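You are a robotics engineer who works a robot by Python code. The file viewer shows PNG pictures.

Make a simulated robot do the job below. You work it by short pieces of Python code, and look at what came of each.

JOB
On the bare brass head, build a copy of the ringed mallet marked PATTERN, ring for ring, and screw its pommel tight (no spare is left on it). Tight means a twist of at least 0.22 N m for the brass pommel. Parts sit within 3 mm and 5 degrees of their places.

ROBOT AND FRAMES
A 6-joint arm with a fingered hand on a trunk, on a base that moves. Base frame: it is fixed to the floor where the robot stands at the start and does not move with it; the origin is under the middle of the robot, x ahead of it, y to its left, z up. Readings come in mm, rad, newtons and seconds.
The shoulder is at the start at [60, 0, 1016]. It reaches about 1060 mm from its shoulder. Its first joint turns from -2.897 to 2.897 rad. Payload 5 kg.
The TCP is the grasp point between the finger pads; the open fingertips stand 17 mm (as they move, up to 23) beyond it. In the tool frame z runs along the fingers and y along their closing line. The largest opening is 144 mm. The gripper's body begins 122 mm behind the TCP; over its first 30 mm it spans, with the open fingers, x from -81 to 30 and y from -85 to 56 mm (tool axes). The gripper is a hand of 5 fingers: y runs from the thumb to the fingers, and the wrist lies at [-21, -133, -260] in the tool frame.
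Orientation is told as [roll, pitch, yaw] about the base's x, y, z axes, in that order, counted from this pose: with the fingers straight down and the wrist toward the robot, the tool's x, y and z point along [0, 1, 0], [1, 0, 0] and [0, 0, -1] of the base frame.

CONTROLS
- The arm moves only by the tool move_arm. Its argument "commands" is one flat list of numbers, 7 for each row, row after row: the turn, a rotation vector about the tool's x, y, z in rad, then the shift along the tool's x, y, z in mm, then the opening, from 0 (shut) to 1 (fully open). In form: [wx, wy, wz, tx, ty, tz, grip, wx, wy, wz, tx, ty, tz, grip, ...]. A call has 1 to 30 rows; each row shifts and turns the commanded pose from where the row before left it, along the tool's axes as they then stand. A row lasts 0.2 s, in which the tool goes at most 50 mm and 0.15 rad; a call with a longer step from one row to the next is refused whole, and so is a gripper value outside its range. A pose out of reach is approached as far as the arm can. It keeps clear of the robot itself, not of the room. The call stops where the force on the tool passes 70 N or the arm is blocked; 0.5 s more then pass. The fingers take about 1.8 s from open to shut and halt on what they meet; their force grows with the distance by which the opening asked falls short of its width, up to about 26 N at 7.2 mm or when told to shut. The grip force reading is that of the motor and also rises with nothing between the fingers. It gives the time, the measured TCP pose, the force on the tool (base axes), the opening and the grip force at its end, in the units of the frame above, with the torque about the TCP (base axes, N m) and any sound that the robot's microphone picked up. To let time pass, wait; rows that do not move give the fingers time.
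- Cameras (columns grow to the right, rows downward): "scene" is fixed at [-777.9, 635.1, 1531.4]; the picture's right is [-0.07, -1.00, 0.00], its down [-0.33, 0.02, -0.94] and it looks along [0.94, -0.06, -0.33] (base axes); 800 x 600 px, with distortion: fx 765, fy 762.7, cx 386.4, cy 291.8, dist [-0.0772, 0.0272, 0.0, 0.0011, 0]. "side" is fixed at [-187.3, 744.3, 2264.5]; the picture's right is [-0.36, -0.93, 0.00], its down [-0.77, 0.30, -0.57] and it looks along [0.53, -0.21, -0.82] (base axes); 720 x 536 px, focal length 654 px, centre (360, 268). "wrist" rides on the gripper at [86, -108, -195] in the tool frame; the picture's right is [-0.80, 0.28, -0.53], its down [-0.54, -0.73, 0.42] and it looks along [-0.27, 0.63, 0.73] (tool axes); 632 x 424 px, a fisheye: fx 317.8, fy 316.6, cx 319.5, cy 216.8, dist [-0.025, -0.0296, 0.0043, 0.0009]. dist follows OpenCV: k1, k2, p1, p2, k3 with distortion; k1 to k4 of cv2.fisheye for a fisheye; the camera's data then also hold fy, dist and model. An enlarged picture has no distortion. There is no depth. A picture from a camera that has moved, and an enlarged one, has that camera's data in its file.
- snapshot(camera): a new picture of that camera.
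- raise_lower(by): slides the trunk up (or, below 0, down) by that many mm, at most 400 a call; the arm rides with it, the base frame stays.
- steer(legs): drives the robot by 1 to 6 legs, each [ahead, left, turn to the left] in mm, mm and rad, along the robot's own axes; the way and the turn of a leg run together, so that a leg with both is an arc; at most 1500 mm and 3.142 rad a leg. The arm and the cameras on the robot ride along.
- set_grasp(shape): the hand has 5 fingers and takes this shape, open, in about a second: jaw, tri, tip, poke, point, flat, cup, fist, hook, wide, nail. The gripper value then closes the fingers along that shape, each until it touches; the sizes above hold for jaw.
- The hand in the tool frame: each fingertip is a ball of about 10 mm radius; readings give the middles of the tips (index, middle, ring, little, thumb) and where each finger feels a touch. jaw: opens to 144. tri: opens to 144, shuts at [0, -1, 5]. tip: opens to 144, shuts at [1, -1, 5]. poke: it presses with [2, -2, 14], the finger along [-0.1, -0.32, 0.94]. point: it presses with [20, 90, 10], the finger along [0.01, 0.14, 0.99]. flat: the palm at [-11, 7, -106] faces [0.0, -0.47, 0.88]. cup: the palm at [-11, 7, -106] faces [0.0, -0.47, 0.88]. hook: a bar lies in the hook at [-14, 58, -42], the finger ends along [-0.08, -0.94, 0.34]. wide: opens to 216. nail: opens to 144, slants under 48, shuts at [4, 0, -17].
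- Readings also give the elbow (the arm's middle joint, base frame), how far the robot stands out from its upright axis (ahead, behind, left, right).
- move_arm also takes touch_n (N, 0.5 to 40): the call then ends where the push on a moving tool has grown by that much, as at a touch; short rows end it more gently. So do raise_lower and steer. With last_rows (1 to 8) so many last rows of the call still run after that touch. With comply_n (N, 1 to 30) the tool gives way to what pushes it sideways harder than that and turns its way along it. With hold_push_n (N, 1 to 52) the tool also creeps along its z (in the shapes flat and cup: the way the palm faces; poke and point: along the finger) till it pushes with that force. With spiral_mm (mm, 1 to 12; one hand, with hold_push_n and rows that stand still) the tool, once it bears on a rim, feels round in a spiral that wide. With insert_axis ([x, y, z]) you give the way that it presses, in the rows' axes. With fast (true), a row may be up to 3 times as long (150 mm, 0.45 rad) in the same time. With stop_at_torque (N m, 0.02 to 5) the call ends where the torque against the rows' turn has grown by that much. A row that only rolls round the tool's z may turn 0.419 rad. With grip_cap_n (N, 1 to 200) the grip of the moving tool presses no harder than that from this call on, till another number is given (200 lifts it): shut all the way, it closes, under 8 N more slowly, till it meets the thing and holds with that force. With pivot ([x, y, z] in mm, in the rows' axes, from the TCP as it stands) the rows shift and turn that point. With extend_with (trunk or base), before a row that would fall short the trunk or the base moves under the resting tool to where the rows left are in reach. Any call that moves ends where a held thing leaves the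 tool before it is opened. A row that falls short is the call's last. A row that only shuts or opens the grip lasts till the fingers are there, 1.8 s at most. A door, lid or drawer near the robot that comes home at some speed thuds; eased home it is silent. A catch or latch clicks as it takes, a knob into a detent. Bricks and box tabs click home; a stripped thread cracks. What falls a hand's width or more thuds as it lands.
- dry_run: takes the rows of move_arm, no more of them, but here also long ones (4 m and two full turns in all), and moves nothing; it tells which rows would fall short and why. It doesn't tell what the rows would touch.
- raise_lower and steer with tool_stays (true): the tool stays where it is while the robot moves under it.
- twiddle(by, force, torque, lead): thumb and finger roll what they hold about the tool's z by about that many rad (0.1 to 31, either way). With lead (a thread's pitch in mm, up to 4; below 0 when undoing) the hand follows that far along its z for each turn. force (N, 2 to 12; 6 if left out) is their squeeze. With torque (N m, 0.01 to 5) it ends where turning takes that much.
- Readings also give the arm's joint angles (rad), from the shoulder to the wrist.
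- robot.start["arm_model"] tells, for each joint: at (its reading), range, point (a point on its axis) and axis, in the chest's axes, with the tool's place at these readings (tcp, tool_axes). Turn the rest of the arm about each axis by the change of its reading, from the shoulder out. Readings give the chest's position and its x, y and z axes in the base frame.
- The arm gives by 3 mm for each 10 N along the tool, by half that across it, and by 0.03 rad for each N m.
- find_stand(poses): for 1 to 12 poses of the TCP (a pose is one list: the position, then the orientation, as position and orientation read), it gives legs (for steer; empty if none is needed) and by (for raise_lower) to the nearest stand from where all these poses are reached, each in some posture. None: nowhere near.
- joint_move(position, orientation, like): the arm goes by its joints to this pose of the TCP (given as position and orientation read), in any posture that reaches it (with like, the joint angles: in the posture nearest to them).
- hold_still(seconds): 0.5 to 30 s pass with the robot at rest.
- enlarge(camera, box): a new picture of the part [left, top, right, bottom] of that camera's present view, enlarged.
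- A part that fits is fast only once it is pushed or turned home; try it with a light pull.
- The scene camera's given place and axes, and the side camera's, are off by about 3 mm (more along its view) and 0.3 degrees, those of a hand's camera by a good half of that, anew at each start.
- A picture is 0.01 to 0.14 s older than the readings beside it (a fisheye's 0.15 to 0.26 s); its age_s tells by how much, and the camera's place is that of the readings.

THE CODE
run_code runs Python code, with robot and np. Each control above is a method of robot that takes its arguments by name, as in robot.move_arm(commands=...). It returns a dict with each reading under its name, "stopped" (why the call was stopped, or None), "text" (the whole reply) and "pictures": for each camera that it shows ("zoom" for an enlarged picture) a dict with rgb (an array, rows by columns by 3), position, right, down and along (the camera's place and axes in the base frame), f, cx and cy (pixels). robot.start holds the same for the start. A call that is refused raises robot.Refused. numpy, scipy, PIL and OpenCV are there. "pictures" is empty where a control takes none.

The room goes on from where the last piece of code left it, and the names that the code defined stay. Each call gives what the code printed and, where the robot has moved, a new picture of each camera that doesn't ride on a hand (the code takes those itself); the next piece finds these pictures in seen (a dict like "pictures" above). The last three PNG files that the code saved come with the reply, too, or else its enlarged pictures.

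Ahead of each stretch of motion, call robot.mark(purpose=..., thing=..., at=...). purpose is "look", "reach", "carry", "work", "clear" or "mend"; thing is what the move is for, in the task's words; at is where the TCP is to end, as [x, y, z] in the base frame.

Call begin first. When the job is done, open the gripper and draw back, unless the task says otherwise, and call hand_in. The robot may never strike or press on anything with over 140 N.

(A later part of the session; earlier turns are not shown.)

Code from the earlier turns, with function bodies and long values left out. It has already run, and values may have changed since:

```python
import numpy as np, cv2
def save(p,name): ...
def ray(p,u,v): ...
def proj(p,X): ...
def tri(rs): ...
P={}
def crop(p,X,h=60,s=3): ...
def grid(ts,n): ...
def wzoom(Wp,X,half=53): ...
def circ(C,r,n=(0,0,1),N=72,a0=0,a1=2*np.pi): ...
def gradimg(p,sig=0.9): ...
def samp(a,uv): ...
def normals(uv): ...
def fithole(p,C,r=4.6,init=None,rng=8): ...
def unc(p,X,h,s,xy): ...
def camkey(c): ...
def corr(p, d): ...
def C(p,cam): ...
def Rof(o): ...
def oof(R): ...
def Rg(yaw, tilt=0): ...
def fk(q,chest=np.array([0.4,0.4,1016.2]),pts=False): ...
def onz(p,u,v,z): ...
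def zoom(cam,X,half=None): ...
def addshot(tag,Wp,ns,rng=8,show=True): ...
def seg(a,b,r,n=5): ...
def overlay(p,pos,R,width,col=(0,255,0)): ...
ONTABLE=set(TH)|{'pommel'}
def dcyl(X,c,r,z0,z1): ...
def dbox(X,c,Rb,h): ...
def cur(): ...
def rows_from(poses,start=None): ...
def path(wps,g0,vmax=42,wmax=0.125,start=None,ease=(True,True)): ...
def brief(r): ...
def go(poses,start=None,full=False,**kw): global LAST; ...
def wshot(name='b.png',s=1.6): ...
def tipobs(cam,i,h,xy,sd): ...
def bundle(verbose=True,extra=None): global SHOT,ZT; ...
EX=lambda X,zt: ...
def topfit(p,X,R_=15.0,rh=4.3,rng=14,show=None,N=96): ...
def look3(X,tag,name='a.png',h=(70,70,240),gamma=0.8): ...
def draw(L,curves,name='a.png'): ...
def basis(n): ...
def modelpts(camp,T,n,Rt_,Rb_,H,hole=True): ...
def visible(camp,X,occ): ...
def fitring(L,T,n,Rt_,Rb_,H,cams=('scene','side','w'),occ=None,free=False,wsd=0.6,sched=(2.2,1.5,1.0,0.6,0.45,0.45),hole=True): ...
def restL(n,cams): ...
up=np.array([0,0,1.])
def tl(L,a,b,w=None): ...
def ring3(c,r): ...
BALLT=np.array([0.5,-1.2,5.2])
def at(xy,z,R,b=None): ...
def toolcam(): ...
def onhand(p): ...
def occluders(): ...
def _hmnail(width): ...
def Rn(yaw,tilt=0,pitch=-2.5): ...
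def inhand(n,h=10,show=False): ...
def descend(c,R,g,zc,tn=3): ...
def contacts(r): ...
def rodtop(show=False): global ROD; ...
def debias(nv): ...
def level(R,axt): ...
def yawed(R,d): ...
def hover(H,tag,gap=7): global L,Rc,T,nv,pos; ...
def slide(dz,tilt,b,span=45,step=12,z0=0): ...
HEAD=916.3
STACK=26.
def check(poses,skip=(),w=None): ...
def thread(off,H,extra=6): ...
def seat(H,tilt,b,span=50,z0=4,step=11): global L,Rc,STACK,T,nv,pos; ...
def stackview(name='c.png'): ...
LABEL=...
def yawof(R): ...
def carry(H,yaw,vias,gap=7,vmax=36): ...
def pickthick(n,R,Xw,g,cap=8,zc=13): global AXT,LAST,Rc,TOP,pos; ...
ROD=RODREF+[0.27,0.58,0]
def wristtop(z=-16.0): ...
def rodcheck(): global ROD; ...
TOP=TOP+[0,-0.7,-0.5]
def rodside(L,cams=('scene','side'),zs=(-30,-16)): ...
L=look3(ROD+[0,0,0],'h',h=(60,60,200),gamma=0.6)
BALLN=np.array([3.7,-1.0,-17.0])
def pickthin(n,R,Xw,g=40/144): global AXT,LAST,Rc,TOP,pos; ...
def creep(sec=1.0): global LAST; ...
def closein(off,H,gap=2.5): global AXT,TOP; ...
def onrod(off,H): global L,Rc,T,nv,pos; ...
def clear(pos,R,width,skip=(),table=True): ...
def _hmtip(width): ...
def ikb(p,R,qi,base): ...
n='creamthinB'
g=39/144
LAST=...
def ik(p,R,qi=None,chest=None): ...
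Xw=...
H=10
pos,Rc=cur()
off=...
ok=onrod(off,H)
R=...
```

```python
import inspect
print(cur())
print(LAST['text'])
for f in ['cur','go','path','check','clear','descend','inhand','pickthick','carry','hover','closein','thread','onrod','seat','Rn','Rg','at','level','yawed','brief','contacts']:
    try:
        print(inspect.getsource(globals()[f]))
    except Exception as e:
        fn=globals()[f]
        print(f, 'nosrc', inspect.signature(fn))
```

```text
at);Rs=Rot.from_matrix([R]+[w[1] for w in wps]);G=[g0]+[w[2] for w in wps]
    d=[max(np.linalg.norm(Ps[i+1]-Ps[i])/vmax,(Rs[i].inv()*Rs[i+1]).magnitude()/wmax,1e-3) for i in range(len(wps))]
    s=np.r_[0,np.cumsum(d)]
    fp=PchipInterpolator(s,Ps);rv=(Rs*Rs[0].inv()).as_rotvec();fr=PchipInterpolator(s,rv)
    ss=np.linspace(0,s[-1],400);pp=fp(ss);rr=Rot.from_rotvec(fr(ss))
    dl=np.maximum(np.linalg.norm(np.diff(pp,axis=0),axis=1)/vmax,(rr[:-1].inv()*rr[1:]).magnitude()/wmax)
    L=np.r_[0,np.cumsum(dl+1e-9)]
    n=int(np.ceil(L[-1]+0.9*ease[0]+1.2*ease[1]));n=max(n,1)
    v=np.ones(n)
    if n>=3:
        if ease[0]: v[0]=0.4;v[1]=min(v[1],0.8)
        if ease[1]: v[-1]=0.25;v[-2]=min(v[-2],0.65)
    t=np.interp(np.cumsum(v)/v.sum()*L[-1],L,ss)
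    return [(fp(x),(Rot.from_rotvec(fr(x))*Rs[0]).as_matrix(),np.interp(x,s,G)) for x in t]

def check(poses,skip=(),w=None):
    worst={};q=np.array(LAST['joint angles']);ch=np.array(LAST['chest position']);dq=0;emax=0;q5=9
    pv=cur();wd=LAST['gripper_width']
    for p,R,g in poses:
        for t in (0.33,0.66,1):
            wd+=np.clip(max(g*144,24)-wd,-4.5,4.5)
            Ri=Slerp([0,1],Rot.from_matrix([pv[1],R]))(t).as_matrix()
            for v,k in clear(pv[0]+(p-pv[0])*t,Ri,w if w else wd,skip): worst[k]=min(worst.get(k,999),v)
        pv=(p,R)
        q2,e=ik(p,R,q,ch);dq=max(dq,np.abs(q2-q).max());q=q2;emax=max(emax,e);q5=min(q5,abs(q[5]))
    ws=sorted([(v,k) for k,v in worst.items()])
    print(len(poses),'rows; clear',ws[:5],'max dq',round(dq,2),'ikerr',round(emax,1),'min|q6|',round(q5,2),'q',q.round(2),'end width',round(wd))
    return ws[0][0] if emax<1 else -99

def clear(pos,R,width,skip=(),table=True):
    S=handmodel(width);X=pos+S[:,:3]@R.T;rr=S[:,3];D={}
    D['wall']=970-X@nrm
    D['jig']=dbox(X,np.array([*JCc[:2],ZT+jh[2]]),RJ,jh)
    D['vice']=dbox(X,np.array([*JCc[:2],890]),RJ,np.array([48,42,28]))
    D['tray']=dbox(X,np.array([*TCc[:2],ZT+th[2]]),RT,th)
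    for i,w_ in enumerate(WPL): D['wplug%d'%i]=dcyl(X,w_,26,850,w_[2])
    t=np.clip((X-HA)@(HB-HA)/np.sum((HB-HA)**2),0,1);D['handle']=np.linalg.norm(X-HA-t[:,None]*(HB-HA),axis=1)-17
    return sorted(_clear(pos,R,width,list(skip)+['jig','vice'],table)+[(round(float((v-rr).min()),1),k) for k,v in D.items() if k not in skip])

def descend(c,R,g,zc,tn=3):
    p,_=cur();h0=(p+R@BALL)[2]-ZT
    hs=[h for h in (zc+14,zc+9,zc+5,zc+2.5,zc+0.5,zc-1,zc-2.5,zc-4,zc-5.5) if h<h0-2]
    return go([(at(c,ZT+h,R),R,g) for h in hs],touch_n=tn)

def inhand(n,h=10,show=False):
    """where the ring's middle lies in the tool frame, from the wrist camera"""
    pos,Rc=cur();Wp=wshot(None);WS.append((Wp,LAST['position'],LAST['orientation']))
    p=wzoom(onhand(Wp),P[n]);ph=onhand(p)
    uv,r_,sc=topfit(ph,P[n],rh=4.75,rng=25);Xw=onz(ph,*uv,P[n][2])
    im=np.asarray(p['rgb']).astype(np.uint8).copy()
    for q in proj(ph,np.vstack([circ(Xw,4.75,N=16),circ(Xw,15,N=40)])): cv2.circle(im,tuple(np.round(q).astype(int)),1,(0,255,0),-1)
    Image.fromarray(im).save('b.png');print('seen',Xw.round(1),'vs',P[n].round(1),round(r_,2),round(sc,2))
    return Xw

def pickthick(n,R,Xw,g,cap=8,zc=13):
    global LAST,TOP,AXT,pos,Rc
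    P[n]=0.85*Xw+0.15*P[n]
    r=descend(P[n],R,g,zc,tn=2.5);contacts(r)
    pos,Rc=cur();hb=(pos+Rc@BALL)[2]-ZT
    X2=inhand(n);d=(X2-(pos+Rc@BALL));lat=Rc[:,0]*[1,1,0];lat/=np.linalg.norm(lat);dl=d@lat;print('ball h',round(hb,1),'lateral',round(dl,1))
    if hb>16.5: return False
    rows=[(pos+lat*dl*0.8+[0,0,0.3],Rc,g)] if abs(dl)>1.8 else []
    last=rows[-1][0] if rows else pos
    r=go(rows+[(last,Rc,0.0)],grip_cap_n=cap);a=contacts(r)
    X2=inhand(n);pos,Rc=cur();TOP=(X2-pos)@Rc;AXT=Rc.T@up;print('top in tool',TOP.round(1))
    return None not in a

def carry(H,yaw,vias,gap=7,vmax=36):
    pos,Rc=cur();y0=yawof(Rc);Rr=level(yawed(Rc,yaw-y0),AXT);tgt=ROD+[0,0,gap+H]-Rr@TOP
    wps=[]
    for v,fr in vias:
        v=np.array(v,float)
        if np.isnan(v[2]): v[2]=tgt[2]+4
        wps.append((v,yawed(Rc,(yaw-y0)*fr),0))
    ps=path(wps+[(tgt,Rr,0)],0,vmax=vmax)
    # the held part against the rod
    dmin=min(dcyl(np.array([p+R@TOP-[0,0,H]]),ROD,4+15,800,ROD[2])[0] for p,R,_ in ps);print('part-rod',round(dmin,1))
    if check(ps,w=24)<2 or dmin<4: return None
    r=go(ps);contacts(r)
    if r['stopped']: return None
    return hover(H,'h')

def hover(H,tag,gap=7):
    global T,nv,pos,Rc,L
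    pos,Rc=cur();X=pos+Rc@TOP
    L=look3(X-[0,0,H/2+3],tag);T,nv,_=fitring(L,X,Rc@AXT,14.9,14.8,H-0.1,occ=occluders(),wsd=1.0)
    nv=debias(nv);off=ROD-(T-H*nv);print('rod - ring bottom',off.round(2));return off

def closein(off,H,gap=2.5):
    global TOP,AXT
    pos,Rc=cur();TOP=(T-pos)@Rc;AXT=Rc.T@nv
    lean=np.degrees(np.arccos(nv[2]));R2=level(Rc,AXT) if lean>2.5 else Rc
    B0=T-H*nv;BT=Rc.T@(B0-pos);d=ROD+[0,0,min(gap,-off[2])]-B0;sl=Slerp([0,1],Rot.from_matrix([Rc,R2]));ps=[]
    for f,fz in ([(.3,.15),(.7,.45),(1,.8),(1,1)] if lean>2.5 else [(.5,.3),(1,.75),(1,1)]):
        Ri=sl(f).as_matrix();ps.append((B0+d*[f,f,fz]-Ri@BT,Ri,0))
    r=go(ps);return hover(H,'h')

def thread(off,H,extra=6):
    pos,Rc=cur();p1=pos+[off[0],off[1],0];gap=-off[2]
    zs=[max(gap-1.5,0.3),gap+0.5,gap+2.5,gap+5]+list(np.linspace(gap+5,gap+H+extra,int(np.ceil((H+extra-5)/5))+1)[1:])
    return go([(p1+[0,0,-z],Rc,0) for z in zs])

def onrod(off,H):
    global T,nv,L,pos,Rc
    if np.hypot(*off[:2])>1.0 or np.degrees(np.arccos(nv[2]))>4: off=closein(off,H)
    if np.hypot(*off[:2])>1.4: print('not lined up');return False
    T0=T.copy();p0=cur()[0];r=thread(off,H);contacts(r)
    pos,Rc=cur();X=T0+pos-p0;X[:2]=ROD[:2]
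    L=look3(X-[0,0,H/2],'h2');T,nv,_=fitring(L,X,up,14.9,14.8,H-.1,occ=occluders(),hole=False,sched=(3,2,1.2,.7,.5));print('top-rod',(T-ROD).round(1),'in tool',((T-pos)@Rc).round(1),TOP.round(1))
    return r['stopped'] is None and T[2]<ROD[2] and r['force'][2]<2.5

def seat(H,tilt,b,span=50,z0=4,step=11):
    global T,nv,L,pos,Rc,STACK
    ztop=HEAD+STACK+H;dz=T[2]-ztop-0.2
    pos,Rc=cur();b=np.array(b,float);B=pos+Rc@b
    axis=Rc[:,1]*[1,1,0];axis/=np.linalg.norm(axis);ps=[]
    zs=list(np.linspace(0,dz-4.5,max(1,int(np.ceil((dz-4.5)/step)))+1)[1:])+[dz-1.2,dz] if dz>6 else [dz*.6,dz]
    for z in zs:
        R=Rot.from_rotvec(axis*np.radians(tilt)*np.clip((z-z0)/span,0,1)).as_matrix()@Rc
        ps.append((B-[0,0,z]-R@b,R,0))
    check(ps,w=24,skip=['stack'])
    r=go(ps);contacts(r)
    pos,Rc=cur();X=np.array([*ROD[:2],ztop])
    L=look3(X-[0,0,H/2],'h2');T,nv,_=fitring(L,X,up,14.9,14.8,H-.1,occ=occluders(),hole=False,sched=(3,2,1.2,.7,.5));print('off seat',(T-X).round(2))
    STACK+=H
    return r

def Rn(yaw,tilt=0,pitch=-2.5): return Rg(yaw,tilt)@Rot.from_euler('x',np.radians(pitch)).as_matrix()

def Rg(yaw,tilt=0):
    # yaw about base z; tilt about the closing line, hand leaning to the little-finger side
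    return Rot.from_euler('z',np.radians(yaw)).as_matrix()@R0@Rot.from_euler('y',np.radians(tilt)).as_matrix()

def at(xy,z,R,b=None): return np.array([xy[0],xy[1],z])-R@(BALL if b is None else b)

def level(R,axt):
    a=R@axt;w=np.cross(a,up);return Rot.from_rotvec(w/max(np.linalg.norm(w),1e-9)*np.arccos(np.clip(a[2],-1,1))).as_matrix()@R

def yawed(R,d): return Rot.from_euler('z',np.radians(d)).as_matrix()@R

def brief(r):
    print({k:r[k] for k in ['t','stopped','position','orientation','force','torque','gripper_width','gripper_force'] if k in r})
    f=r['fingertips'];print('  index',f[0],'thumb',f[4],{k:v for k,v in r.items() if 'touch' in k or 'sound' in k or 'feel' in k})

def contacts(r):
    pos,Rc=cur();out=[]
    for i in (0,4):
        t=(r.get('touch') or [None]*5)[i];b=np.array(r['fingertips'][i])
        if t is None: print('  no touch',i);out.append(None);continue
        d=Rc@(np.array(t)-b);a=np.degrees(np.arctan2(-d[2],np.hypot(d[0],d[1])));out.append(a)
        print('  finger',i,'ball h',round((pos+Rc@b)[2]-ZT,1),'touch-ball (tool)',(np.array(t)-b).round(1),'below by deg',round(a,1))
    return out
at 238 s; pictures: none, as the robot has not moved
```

```python
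print(cur())
print(LAST['text'])
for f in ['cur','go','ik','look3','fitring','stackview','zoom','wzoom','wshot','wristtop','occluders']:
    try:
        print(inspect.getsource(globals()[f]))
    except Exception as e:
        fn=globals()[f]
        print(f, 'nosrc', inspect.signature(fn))
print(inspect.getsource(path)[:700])
print(ONTABLE,{k:np.round(v,1) for k,v in P.items()})
print(LABEL)
```

```text
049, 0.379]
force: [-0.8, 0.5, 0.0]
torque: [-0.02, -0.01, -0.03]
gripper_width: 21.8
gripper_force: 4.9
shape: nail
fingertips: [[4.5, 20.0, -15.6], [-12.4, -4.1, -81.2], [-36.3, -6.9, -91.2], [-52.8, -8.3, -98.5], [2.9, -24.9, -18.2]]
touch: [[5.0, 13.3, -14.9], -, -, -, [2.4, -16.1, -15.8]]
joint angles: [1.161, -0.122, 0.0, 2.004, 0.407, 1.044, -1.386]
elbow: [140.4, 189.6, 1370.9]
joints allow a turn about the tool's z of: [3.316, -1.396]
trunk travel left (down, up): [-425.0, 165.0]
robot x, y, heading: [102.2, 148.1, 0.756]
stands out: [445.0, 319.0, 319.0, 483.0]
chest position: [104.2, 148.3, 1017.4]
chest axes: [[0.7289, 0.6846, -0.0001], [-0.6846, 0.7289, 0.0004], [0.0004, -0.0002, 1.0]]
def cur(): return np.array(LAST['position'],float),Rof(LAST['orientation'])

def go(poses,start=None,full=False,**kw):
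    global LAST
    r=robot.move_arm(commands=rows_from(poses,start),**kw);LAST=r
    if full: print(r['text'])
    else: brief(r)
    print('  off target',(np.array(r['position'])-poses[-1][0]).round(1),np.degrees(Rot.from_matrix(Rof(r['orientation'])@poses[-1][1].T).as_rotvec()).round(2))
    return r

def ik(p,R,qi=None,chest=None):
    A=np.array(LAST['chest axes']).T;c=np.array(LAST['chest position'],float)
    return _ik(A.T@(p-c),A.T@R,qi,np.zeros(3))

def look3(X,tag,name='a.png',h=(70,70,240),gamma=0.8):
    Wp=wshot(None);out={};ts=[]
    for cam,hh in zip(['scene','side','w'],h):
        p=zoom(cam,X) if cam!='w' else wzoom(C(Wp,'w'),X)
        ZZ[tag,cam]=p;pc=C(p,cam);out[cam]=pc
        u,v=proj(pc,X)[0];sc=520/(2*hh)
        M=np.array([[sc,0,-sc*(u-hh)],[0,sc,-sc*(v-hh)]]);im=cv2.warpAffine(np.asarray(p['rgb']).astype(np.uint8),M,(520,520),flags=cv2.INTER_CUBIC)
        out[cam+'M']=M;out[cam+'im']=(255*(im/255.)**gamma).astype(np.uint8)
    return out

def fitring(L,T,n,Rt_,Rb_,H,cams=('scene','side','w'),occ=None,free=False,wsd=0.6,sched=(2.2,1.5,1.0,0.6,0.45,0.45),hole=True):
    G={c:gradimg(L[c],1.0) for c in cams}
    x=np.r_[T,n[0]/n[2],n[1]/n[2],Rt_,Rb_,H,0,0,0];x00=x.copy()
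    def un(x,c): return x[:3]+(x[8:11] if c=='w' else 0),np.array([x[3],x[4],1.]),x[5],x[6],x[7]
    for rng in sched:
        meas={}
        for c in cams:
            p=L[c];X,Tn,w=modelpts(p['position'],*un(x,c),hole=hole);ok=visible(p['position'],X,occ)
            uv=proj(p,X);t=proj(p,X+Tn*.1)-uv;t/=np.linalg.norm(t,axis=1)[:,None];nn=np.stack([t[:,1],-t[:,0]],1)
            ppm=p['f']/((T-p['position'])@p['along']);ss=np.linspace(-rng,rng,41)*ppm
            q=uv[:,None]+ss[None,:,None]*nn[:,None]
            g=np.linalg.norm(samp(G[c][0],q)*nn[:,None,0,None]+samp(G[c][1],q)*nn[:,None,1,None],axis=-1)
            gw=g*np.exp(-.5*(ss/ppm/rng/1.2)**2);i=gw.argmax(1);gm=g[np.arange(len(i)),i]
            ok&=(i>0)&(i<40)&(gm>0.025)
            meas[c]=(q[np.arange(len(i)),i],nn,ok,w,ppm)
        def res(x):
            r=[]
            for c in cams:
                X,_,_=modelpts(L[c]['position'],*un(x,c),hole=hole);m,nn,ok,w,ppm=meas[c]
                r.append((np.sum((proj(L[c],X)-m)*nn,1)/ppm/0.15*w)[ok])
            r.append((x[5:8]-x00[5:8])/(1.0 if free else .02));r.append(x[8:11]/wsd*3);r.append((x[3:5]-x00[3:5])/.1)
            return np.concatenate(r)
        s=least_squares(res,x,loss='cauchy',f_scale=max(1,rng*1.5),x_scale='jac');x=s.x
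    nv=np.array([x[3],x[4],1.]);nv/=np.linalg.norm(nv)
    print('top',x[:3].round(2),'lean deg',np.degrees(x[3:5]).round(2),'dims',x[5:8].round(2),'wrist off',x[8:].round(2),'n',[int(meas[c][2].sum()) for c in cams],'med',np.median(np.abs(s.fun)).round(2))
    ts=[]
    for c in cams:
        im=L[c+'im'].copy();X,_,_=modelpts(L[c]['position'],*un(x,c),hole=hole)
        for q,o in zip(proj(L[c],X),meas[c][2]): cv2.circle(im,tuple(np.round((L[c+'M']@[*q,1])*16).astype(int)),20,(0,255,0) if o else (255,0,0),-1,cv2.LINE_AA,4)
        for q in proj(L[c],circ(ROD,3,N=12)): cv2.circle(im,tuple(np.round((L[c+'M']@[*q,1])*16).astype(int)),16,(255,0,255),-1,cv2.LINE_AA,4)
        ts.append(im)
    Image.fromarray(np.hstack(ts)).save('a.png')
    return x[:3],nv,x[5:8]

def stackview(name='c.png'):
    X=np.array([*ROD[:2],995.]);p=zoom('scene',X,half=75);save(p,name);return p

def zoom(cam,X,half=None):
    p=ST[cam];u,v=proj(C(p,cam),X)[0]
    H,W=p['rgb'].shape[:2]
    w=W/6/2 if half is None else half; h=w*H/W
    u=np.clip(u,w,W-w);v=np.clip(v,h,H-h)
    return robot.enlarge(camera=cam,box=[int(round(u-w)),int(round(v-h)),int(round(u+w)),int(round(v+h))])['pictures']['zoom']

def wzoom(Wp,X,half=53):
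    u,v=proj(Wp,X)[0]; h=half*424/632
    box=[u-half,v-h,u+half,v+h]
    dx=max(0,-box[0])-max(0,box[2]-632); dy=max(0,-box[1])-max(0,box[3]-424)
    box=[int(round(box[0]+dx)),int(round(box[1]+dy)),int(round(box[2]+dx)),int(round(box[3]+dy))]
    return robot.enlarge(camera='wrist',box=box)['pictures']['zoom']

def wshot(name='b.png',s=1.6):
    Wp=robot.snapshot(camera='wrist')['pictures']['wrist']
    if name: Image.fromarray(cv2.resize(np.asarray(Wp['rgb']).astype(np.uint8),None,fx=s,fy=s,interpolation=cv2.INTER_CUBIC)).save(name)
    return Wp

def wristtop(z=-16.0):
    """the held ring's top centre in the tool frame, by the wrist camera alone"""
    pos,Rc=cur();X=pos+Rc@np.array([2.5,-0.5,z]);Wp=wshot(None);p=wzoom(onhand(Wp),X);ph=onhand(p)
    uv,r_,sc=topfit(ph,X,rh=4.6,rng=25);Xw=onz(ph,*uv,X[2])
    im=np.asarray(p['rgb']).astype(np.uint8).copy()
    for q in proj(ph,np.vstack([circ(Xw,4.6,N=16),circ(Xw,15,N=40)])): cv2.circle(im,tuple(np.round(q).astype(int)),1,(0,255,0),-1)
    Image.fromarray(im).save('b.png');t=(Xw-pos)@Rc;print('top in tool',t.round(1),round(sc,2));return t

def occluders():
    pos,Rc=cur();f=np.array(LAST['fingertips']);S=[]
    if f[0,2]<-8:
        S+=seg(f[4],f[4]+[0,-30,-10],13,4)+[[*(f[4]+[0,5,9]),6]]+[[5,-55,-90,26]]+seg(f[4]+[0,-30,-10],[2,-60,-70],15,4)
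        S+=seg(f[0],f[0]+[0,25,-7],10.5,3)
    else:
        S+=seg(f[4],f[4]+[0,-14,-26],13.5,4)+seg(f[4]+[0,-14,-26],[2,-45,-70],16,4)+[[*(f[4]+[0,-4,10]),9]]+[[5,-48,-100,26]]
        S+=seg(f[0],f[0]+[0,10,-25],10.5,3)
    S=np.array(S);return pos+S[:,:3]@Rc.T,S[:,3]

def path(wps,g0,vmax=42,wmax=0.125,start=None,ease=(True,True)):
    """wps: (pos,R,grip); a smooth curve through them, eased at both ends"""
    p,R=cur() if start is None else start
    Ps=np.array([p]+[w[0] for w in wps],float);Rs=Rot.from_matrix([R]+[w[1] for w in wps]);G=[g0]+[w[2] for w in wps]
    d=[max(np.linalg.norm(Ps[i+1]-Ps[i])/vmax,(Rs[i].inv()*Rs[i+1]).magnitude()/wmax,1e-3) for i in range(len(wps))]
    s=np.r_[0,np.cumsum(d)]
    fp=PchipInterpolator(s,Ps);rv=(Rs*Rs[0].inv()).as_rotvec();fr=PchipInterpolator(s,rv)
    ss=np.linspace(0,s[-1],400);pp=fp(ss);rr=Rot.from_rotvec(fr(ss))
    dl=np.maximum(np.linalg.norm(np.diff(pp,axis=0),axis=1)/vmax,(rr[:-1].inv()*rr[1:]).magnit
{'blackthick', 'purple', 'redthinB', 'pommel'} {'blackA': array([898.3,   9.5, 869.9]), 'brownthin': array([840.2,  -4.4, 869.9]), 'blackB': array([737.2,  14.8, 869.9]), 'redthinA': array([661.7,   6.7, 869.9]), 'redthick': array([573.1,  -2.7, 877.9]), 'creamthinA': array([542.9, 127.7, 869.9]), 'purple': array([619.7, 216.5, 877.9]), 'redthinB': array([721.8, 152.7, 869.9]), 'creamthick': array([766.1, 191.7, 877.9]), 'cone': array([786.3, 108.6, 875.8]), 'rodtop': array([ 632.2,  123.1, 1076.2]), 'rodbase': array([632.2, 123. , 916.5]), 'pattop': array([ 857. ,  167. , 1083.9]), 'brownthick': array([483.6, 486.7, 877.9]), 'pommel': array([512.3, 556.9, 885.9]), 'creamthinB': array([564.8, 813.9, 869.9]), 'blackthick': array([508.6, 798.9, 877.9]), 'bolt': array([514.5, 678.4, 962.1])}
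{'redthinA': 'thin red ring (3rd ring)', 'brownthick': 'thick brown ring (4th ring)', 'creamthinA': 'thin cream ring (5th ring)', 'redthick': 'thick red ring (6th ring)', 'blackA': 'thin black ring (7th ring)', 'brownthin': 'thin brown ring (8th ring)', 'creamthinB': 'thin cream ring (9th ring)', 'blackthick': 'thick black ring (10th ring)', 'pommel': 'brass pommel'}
at 238 s; pictures: none, as the robot has not moved
```

```python
p=stackview('c.png')
a=robot.snapshot(camera='scene')['pictures']['scene'];b=robot.snapshot(camera='side')['pictures']['side']
save(a,'a.png');save(b,'b.png')
print(cur())
```

```text
(array([ 632.9,  121.9, 1032.5]), array([[-0.37230651,  0.92792001,  0.01877022],
       [ 0.92532439,  0.36954753,  0.08490813],
       [ 0.07185146,  0.04898039, -0.99621197]]))
at 238 s; pictures: c.png, a.png, b.png
```

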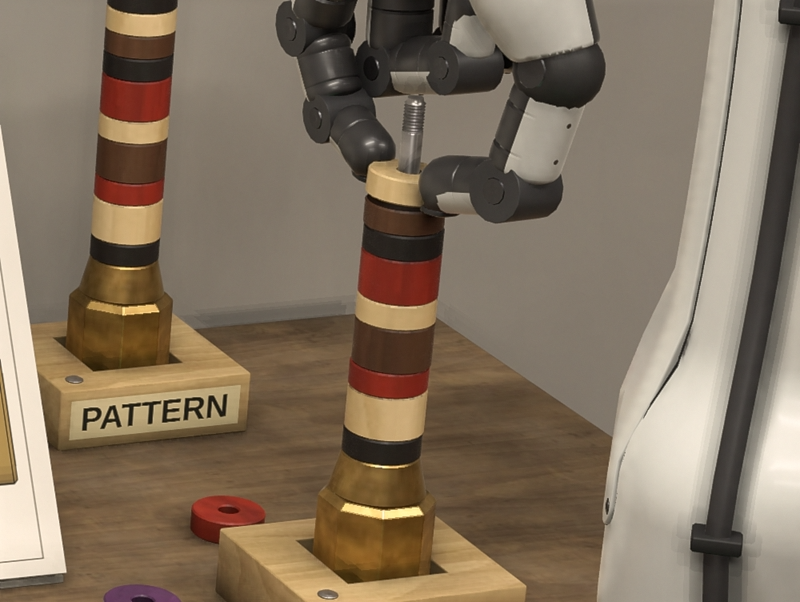

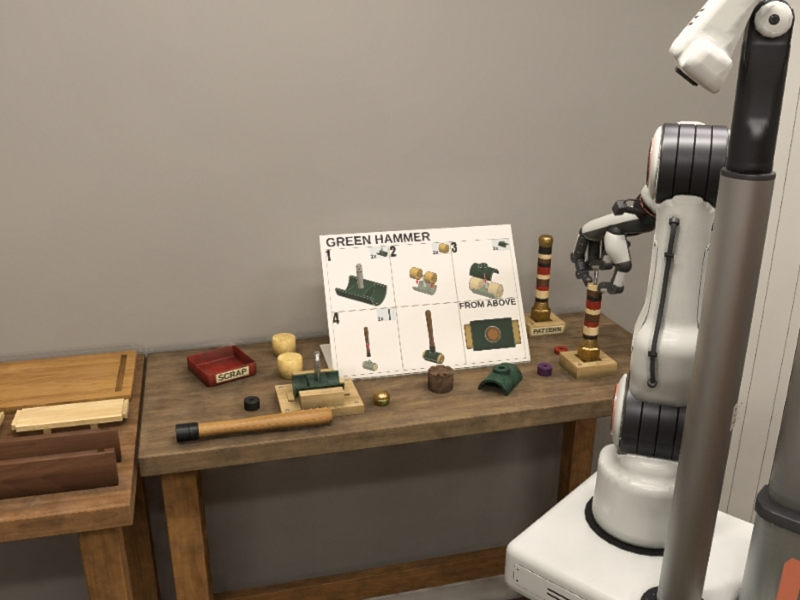

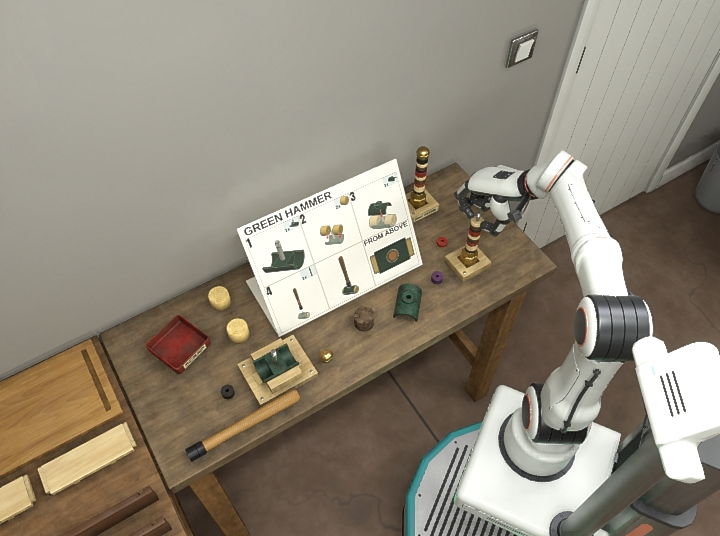

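```python
pos,Rc=cur();lat=Rc[:,0]*[1,1,0];lat/=np.linalg.norm(lat)
end=pos-lat*3+[0,0,80]
robot.mark(purpose='clear',thing=LABEL['creamthinB'],at=end.round(1).tolist())
r=go([(pos,Rc,0.28)])
ps=path([(pos-lat*3+[0,0,52],Rc,0.28),(end,Rc,0.28)],0.28,vmax=30)
r=go(ps)
X=np.array([*ROD[:2],HEAD+STACK])
L=look3(X-[0,0,5],'h2');T,nv,_=fitring(L,X,up,14.9,14.8,9.9,cams=('scene','side'),occ=occluders(),hole=False,sched=(3,2,1.2,.7,.5));print('off seat',(T-X).round(2))
p=stackview('c.png')
```

```text
{'t': 240.1, 'stopped': None, 'position': [633.0, 121.7, 1032.5], 'orientation': [0.072, -0.05, 0.377], 'force': [-0.3, 0.2, -0.5], 'torque': [0.03, -0.02, -0.03], 'gripper_width': 39.8, 'gripper_force': 0.1}
  index [3.5, 29.7, -16.1] thumb [3.0, -32.1, -17.8] {}
  off target [ 0.1 -0.2  0. ] [ 0.02 -0.05 -0.11]
{'t': 241.8, 'stopped': None, 'position': [633.8, 119.8, 1111.0], 'orientation': [0.074, -0.042, 0.386], 'force': [-0.5, 0.2, -0.2], 'torque': [0.0, 0.0, 0.01], 'gripper_width': 39.9, 'gripper_force': 0.0}
  index [2.6, 30.9, -16.2] thumb [3.0, -32.1, -17.8] {}
  off target [-0.2  0.7 -1.5] [-0.04  0.41  0.41]
top [ 632.65  122.85 1045.59] lean deg [-0.38  0.12] dims [14.9  14.91  9.9 ] wrist off [0. 0. 0.] n [84, 79] med 0.35
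off seat [-0.02  0.06 -0.71]
at 242 s; pictures: scene, side, a.png, c.png
```

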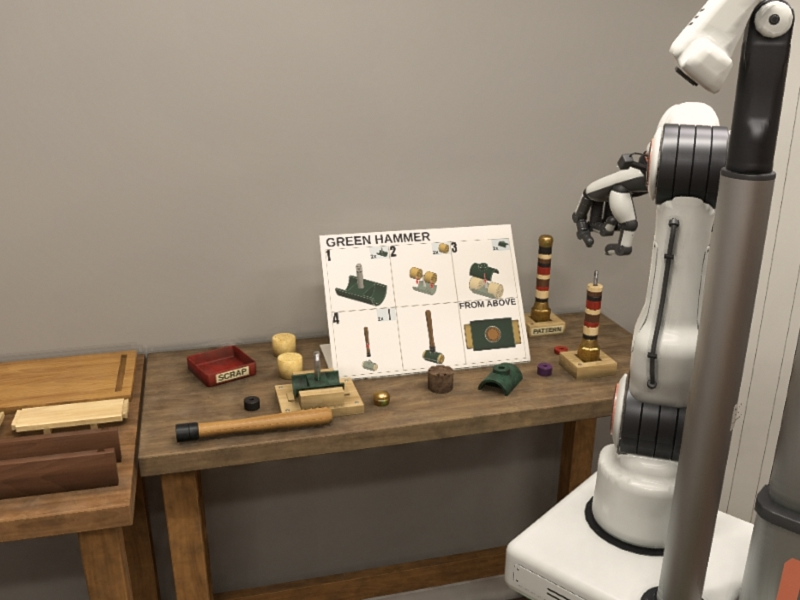

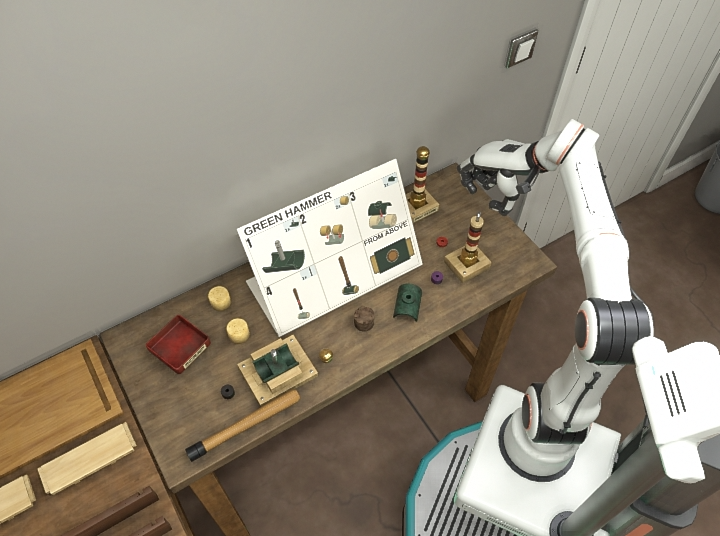

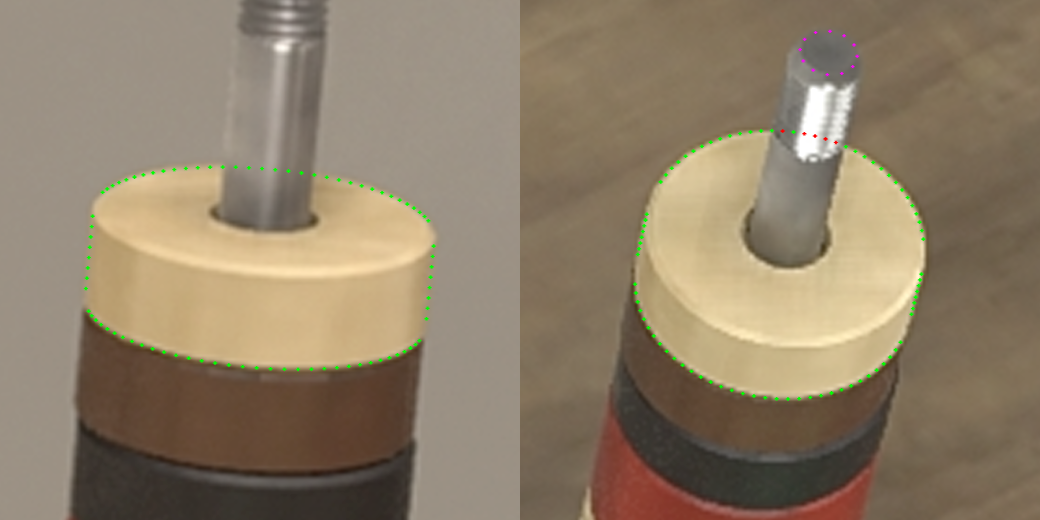

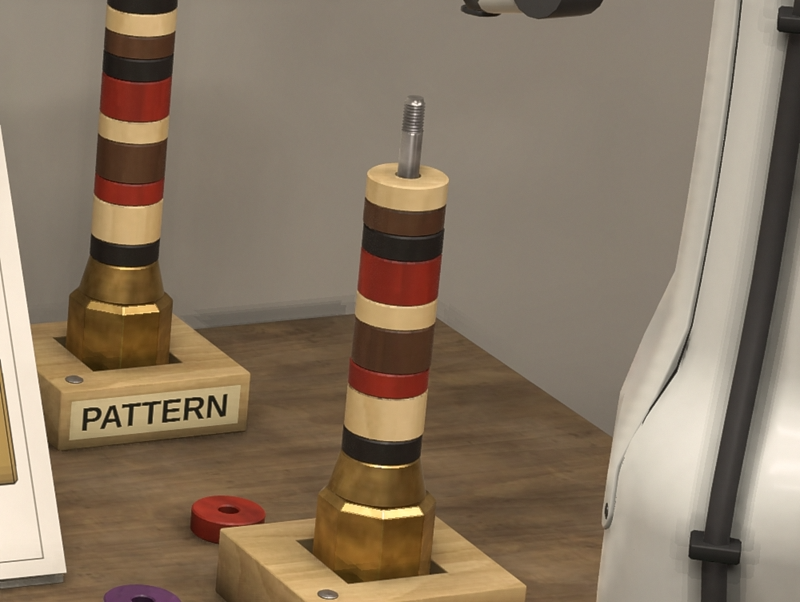

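```python
n='blackthick';handmodel=_hmtip;BALL=BALLT
pos,Rc=cur();print('open tip here',clear(pos,Rc,144)[:4])
R=Rg(38,0);g=0.34;c=P[n]+[0,1.5,0]
hv=at(c,ZT+48,R)
ps=path([(np.array([560,330,1100.]),Rg(26,2),0.6),(np.array([500,640,1050.]),Rg(34,0),g),(hv+[0,-8,55],R,g),(hv,R,g)],1.0,vmax=46)
_w=LAST['gripper_width'];LAST['gripper_width']=144;print(check(ps,skip=[n]));LAST['gripper_width']=_w
print(clear(at(c,ZT+13,R),R,49,skip=[n])[:5])
print(robot.dry_run(commands=rows_from(ps))['text'])
```

```text
open tip here [(68.9, 'rod'), (76.6, 'stack'), (121.2, 'board'), (122.0, 'ppommel')]
20 rows; clear [(36.4, 'jig'), (44.6, 'handle'), (50.7, 'vice'), (55.3, 'bolt'), (66.6, 'tray')] max dq 0.17 ikerr 0.0 min|q6| 0.66 q [-0.33  0.46  0.    1.56 -0.65  0.66  0.58] end width 49
36.4
[(22.6, 'jig'), (27.1, 'vice'), (30.9, 'handle'), (43.0, 'table'), (55.1, 'wplug1')]
every row is in reach
fingertips at the last pose, as now bent (base frame): [[536.0, 822.0, 928.0], [517.0, 788.0, 979.0], [528.0, 766.0, 991.0], [535.0, 753.0, 1000.0], [487.0, 784.0, 930.0]]
at 242 s; pictures: scene, side
```

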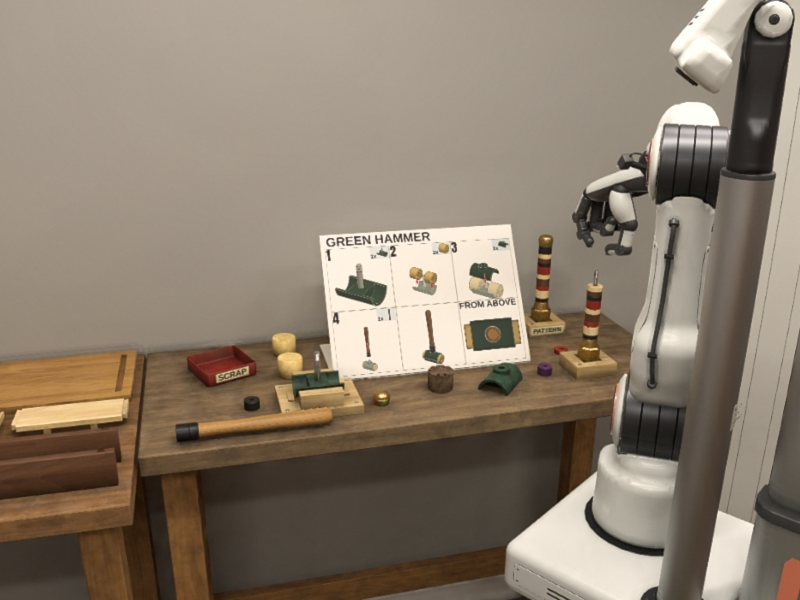

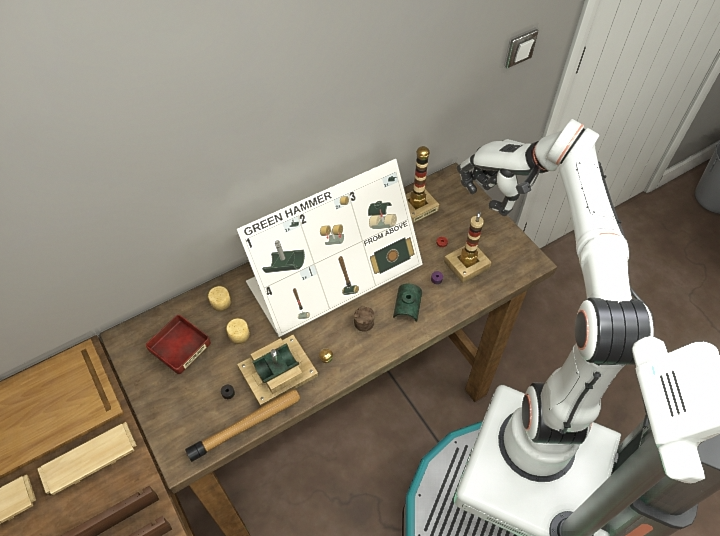

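```python
robot.mark(purpose='reach',thing=LABEL[n],at=at(c,ZT+13,R).round(1).tolist())
LAST=robot.set_grasp(shape='tip');brief(LAST)
ps=path([(np.array([560,330,1100.]),Rg(26,2),0.6),(np.array([500,640,1050.]),Rg(34,0),g),(hv+[0,-8,55],R,g),(hv,R,g)],1.0,vmax=46)
if check(ps,skip=[n])>10:
    r=go(ps)
    Xw=inhand(n)
```

```text
{'t': 242.7, 'stopped': None, 'position': [633.7, 119.9, 1110.9], 'orientation': [0.074, -0.042, 0.386], 'force': [-0.9, -0.2, 0.1], 'torque': [-0.01, -0.03, 0.01], 'gripper_width': 129.6, 'gripper_force': 0.2}
  index [0.4, 81.3, 3.8] thumb [1.2, -79.5, 3.4] {}
20 rows; clear [(36.4, 'jig'), (44.6, 'handle'), (50.7, 'vice'), (55.3, 'bolt'), (66.6, 'rod')] max dq 0.17 ikerr 0.0 min|q6| 0.66 q [-0.33  0.46  0.    1.56 -0.65  0.66  0.58] end width 49
{'t': 248.5, 'stopped': None, 'position': [514.4, 800.1, 911.3], 'orientation': [-0.004, -0.002, 0.662], 'force': [-0.5, 0.3, -0.3], 'torque': [0.01, 0.0, 0.01], 'gripper_width': 47.0, 'gripper_force': 0.1}
  index [0.7, 33.5, 5.5] thumb [-0.3, -36.3, 4.0] {}
  off target [ 4.6 -0.6 -1.8] [-0.11 -0.23 -0.07]
seen [508.8 800.7 877.9] vs [508.6 798.9 877.9] 4.37 0.48
at 249 s; pictures: scene, side, b.png
```

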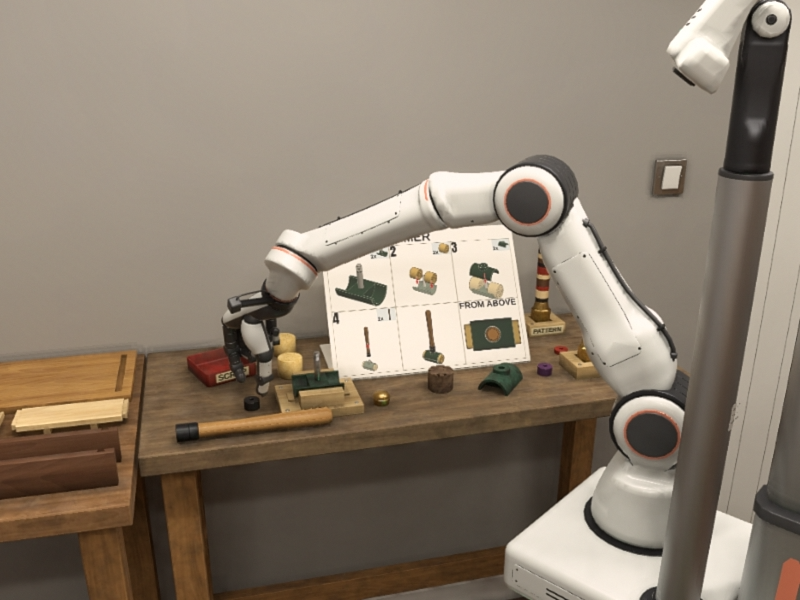

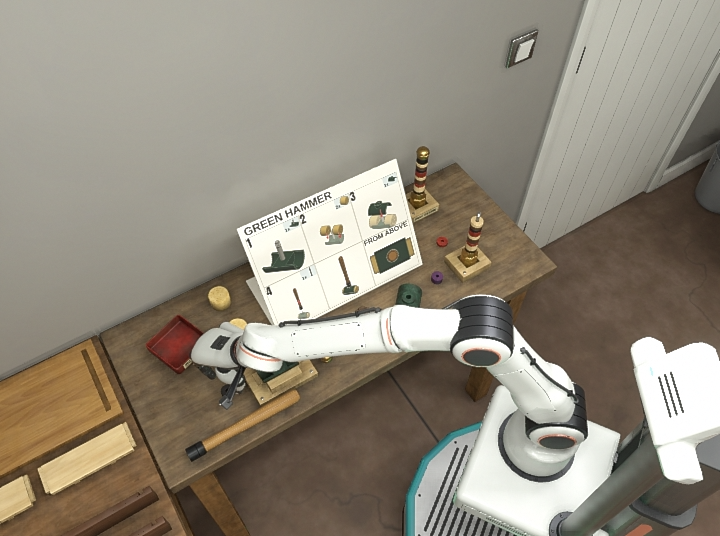

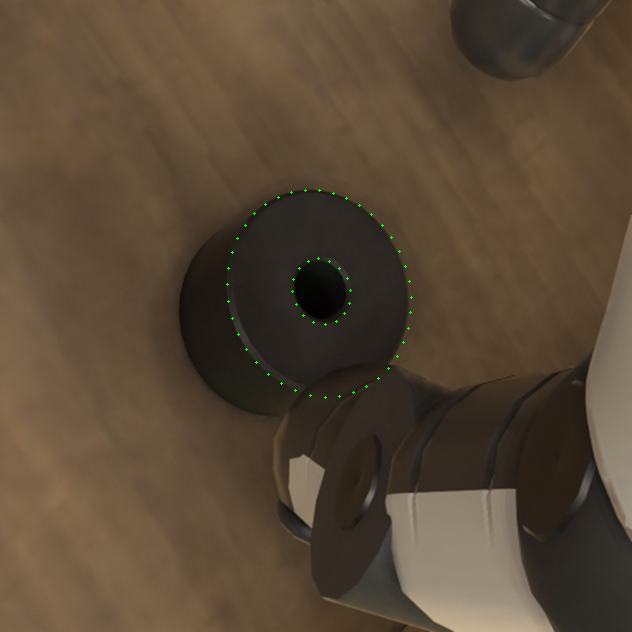

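```python
ok=pickthick(n,R,Xw,g);print(ok)
```

```text
{'t': 251.3, 'stopped': "stopped in row 8: the force on the tool changed by as much as was asked; the commanded pose now lies on the row's line, as far along as the tool got", 'position': [509.5, 801.1, 878.7], 'orientation': [-0.004, -0.002, 0.662], 'force': [-0.2, 0.1, 0.5], 'torque': [0.01, 0.04, 0.0], 'gripper_width': 50.5, 'gripper_force': 0.1}
  index [-0.4, 35.3, 5.0] thumb [-0.3, -36.3, 4.0] {'touch': [None, None, None, None, [5.6, -39.6, 17.8]]}
  off target [-0.5  0.3  6.1] [-0.11 -0.23 -0.07]
  no touch 0
  finger 4 ball h 14.7 touch-ball (tool) [ 5.9 -3.3 13.8] below by deg 64.2
seen [508.  802.  877.9] vs [508.7 800.5 877.9] 4.75 0.43
ball h 13.6 lateral 1.1
{'t': 252.8, 'stopped': None, 'position': [511.5, 800.4, 877.8], 'orientation': [-0.004, -0.003, 0.662], 'force': [0.9, 0.9, 2.1], 'torque': [0.03, -0.04, 0.01], 'gripper_width': 19.9, 'gripper_force': 8.0}
  index [0.4, 21.1, 6.3] thumb [0.9, -24.0, 3.5] {'touch': [[1.1, 15.3, 8.5], None, None, None, [1.8, -15.0, 5.4]]}
  off target [ 2.  -0.7 -0.9] [ 0.04 -0.05 -0.  ]
  finger 0 ball h 11.6 touch-ball (tool) [ 0.7 -5.8  2.2] below by deg 20.8
  finger 4 ball h 14.3 touch-ball (tool) [0.9 9.  1.9] below by deg 11.7
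seen [510.6 803.5 877.9] vs [508.7 800.5 877.9] 4.37 0.38
top in tool [ 3.   1.2 -0.1]
True
at 253 s; pictures: scene, side, b.png
```

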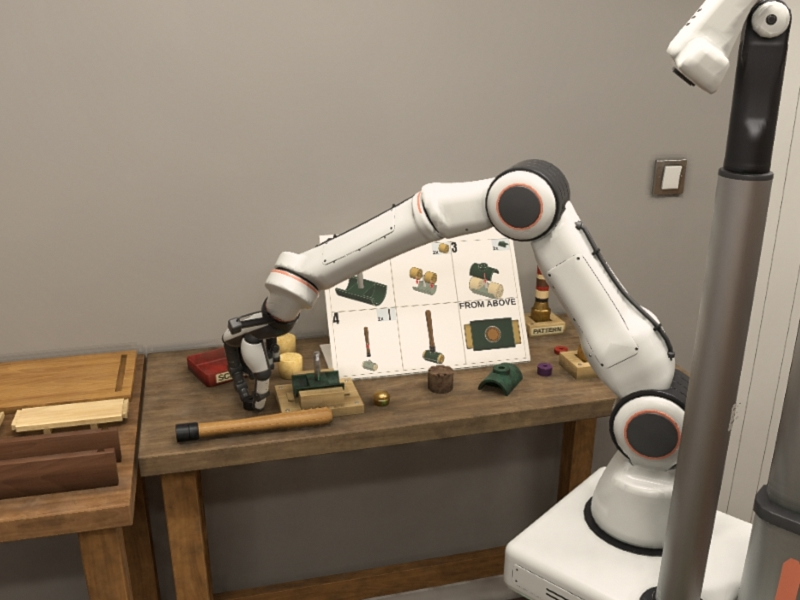

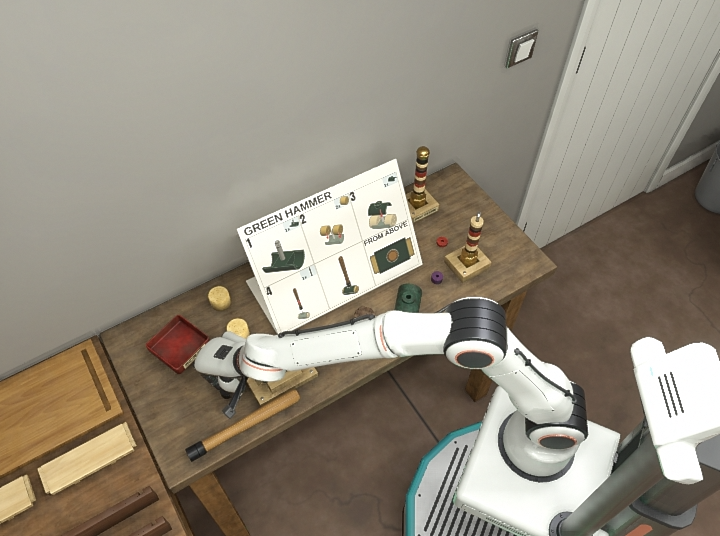

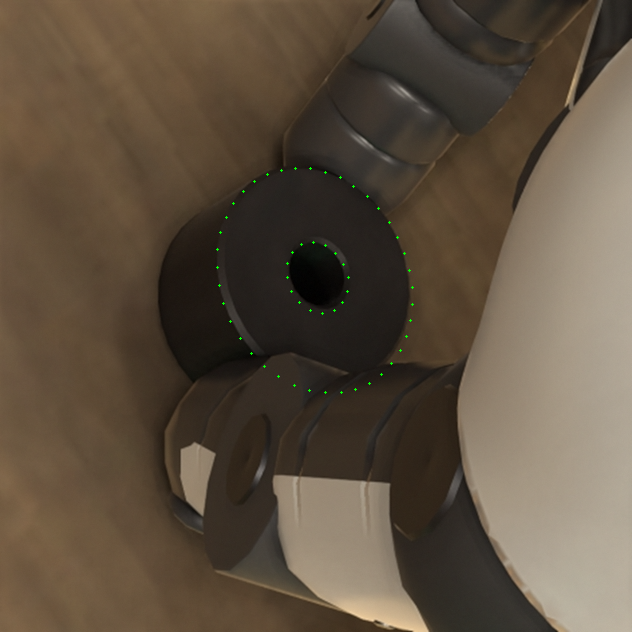

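```python
ONTABLE.discard(n)
robot.mark(purpose='carry',thing=LABEL[n],at=[632.7,122.8,1064.4])
pos,Rc=cur()
r=go([(pos+[0,0,z],Rc,0) for z in (3,9,18,28)]);a=contacts(r)
t=wristtop(0.0)
if None not in a and np.linalg.norm((t-TOP)[:2])<2.0:
    TOP=t;pos,Rc=cur()
    off=carry(18,22,[(pos+[0,-5,70],0.05),([505,660,1060],0.3),([570,330,np.nan],0.75)],gap=8,vmax=40)
```

```text
{'t': 254.2, 'stopped': None, 'position': [509.6, 800.4, 905.5], 'orientation': [-0.004, -0.002, 0.662], 'force': [-0.7, -0.6, -0.2], 'torque': [-0.01, 0.0, -0.03], 'gripper_width': 19.4, 'gripper_force': 7.8}
  index [0.9, 20.1, 6.2] thumb [0.9, -24.0, 3.5] {'touch': [[0.1, 13.4, 5.8], None, None, None, [1.2, -14.7, 5.3]]}
  off target [-1.9  0.  -0.3] [-0.04  0.05  0.  ]
  finger 0 ball h 39.4 touch-ball (tool) [-0.8 -6.7 -0.4] below by deg -3.3
  finger 4 ball h 42.0 touch-ball (tool) [0.3 9.3 1.8] below by deg 10.8
top in tool [3.  1.6 0. ] 0.43
part-rod 8.0
23 rows; clear [(16.5, 'rod'), (39.0, 'jig'), (40.9, 'stack'), (48.5, 'vice'), (53.3, 'handle')] max dq 0.14 ikerr 0.0 min|q6| 0.68 q [ 1.12 -0.16  0.    1.85  0.18  1.18 -1.25] end width 24
{'t': 260.1, 'stopped': None, 'position': [630.5, 119.5, 1100.7], 'orientation': [-0.001, -0.003, 0.386], 'force': [0.0, -0.2, -0.1], 'torque': [0.0, 0.03, 0.03], 'gripper_width': 18.1, 'gripper_force': 8.0}
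  index [0.1, 20.3, 6.1] thumb [0.8, -23.1, 4.4] {'touch': [[0.1, 12.6, 6.2], None, None, None, [1.3, -15.4, 5.7]]}
  off target [-1.8  0.1 -1.5] [0.16 0.06 0.12]
  finger 0 ball h 234.7 touch-ball (tool) [ 0.  -7.7  0.1] below by deg 0.9
  finger 4 ball h 236.3 touch-ball (tool) [0.5 7.7 1.3] below by deg 9.4
top [ 632.17  120.87 1100.82] lean deg [-0.34  0.16] dims [14.79 14.78 17.9 ] wrist off [ 0.14  0.67 -0.1 ] n [68, 77, 72] med 0.44
rod - ring bottom [ 0.65  1.94 -6.67]
at 260 s; pictures: scene, side, b.png, a.png
```

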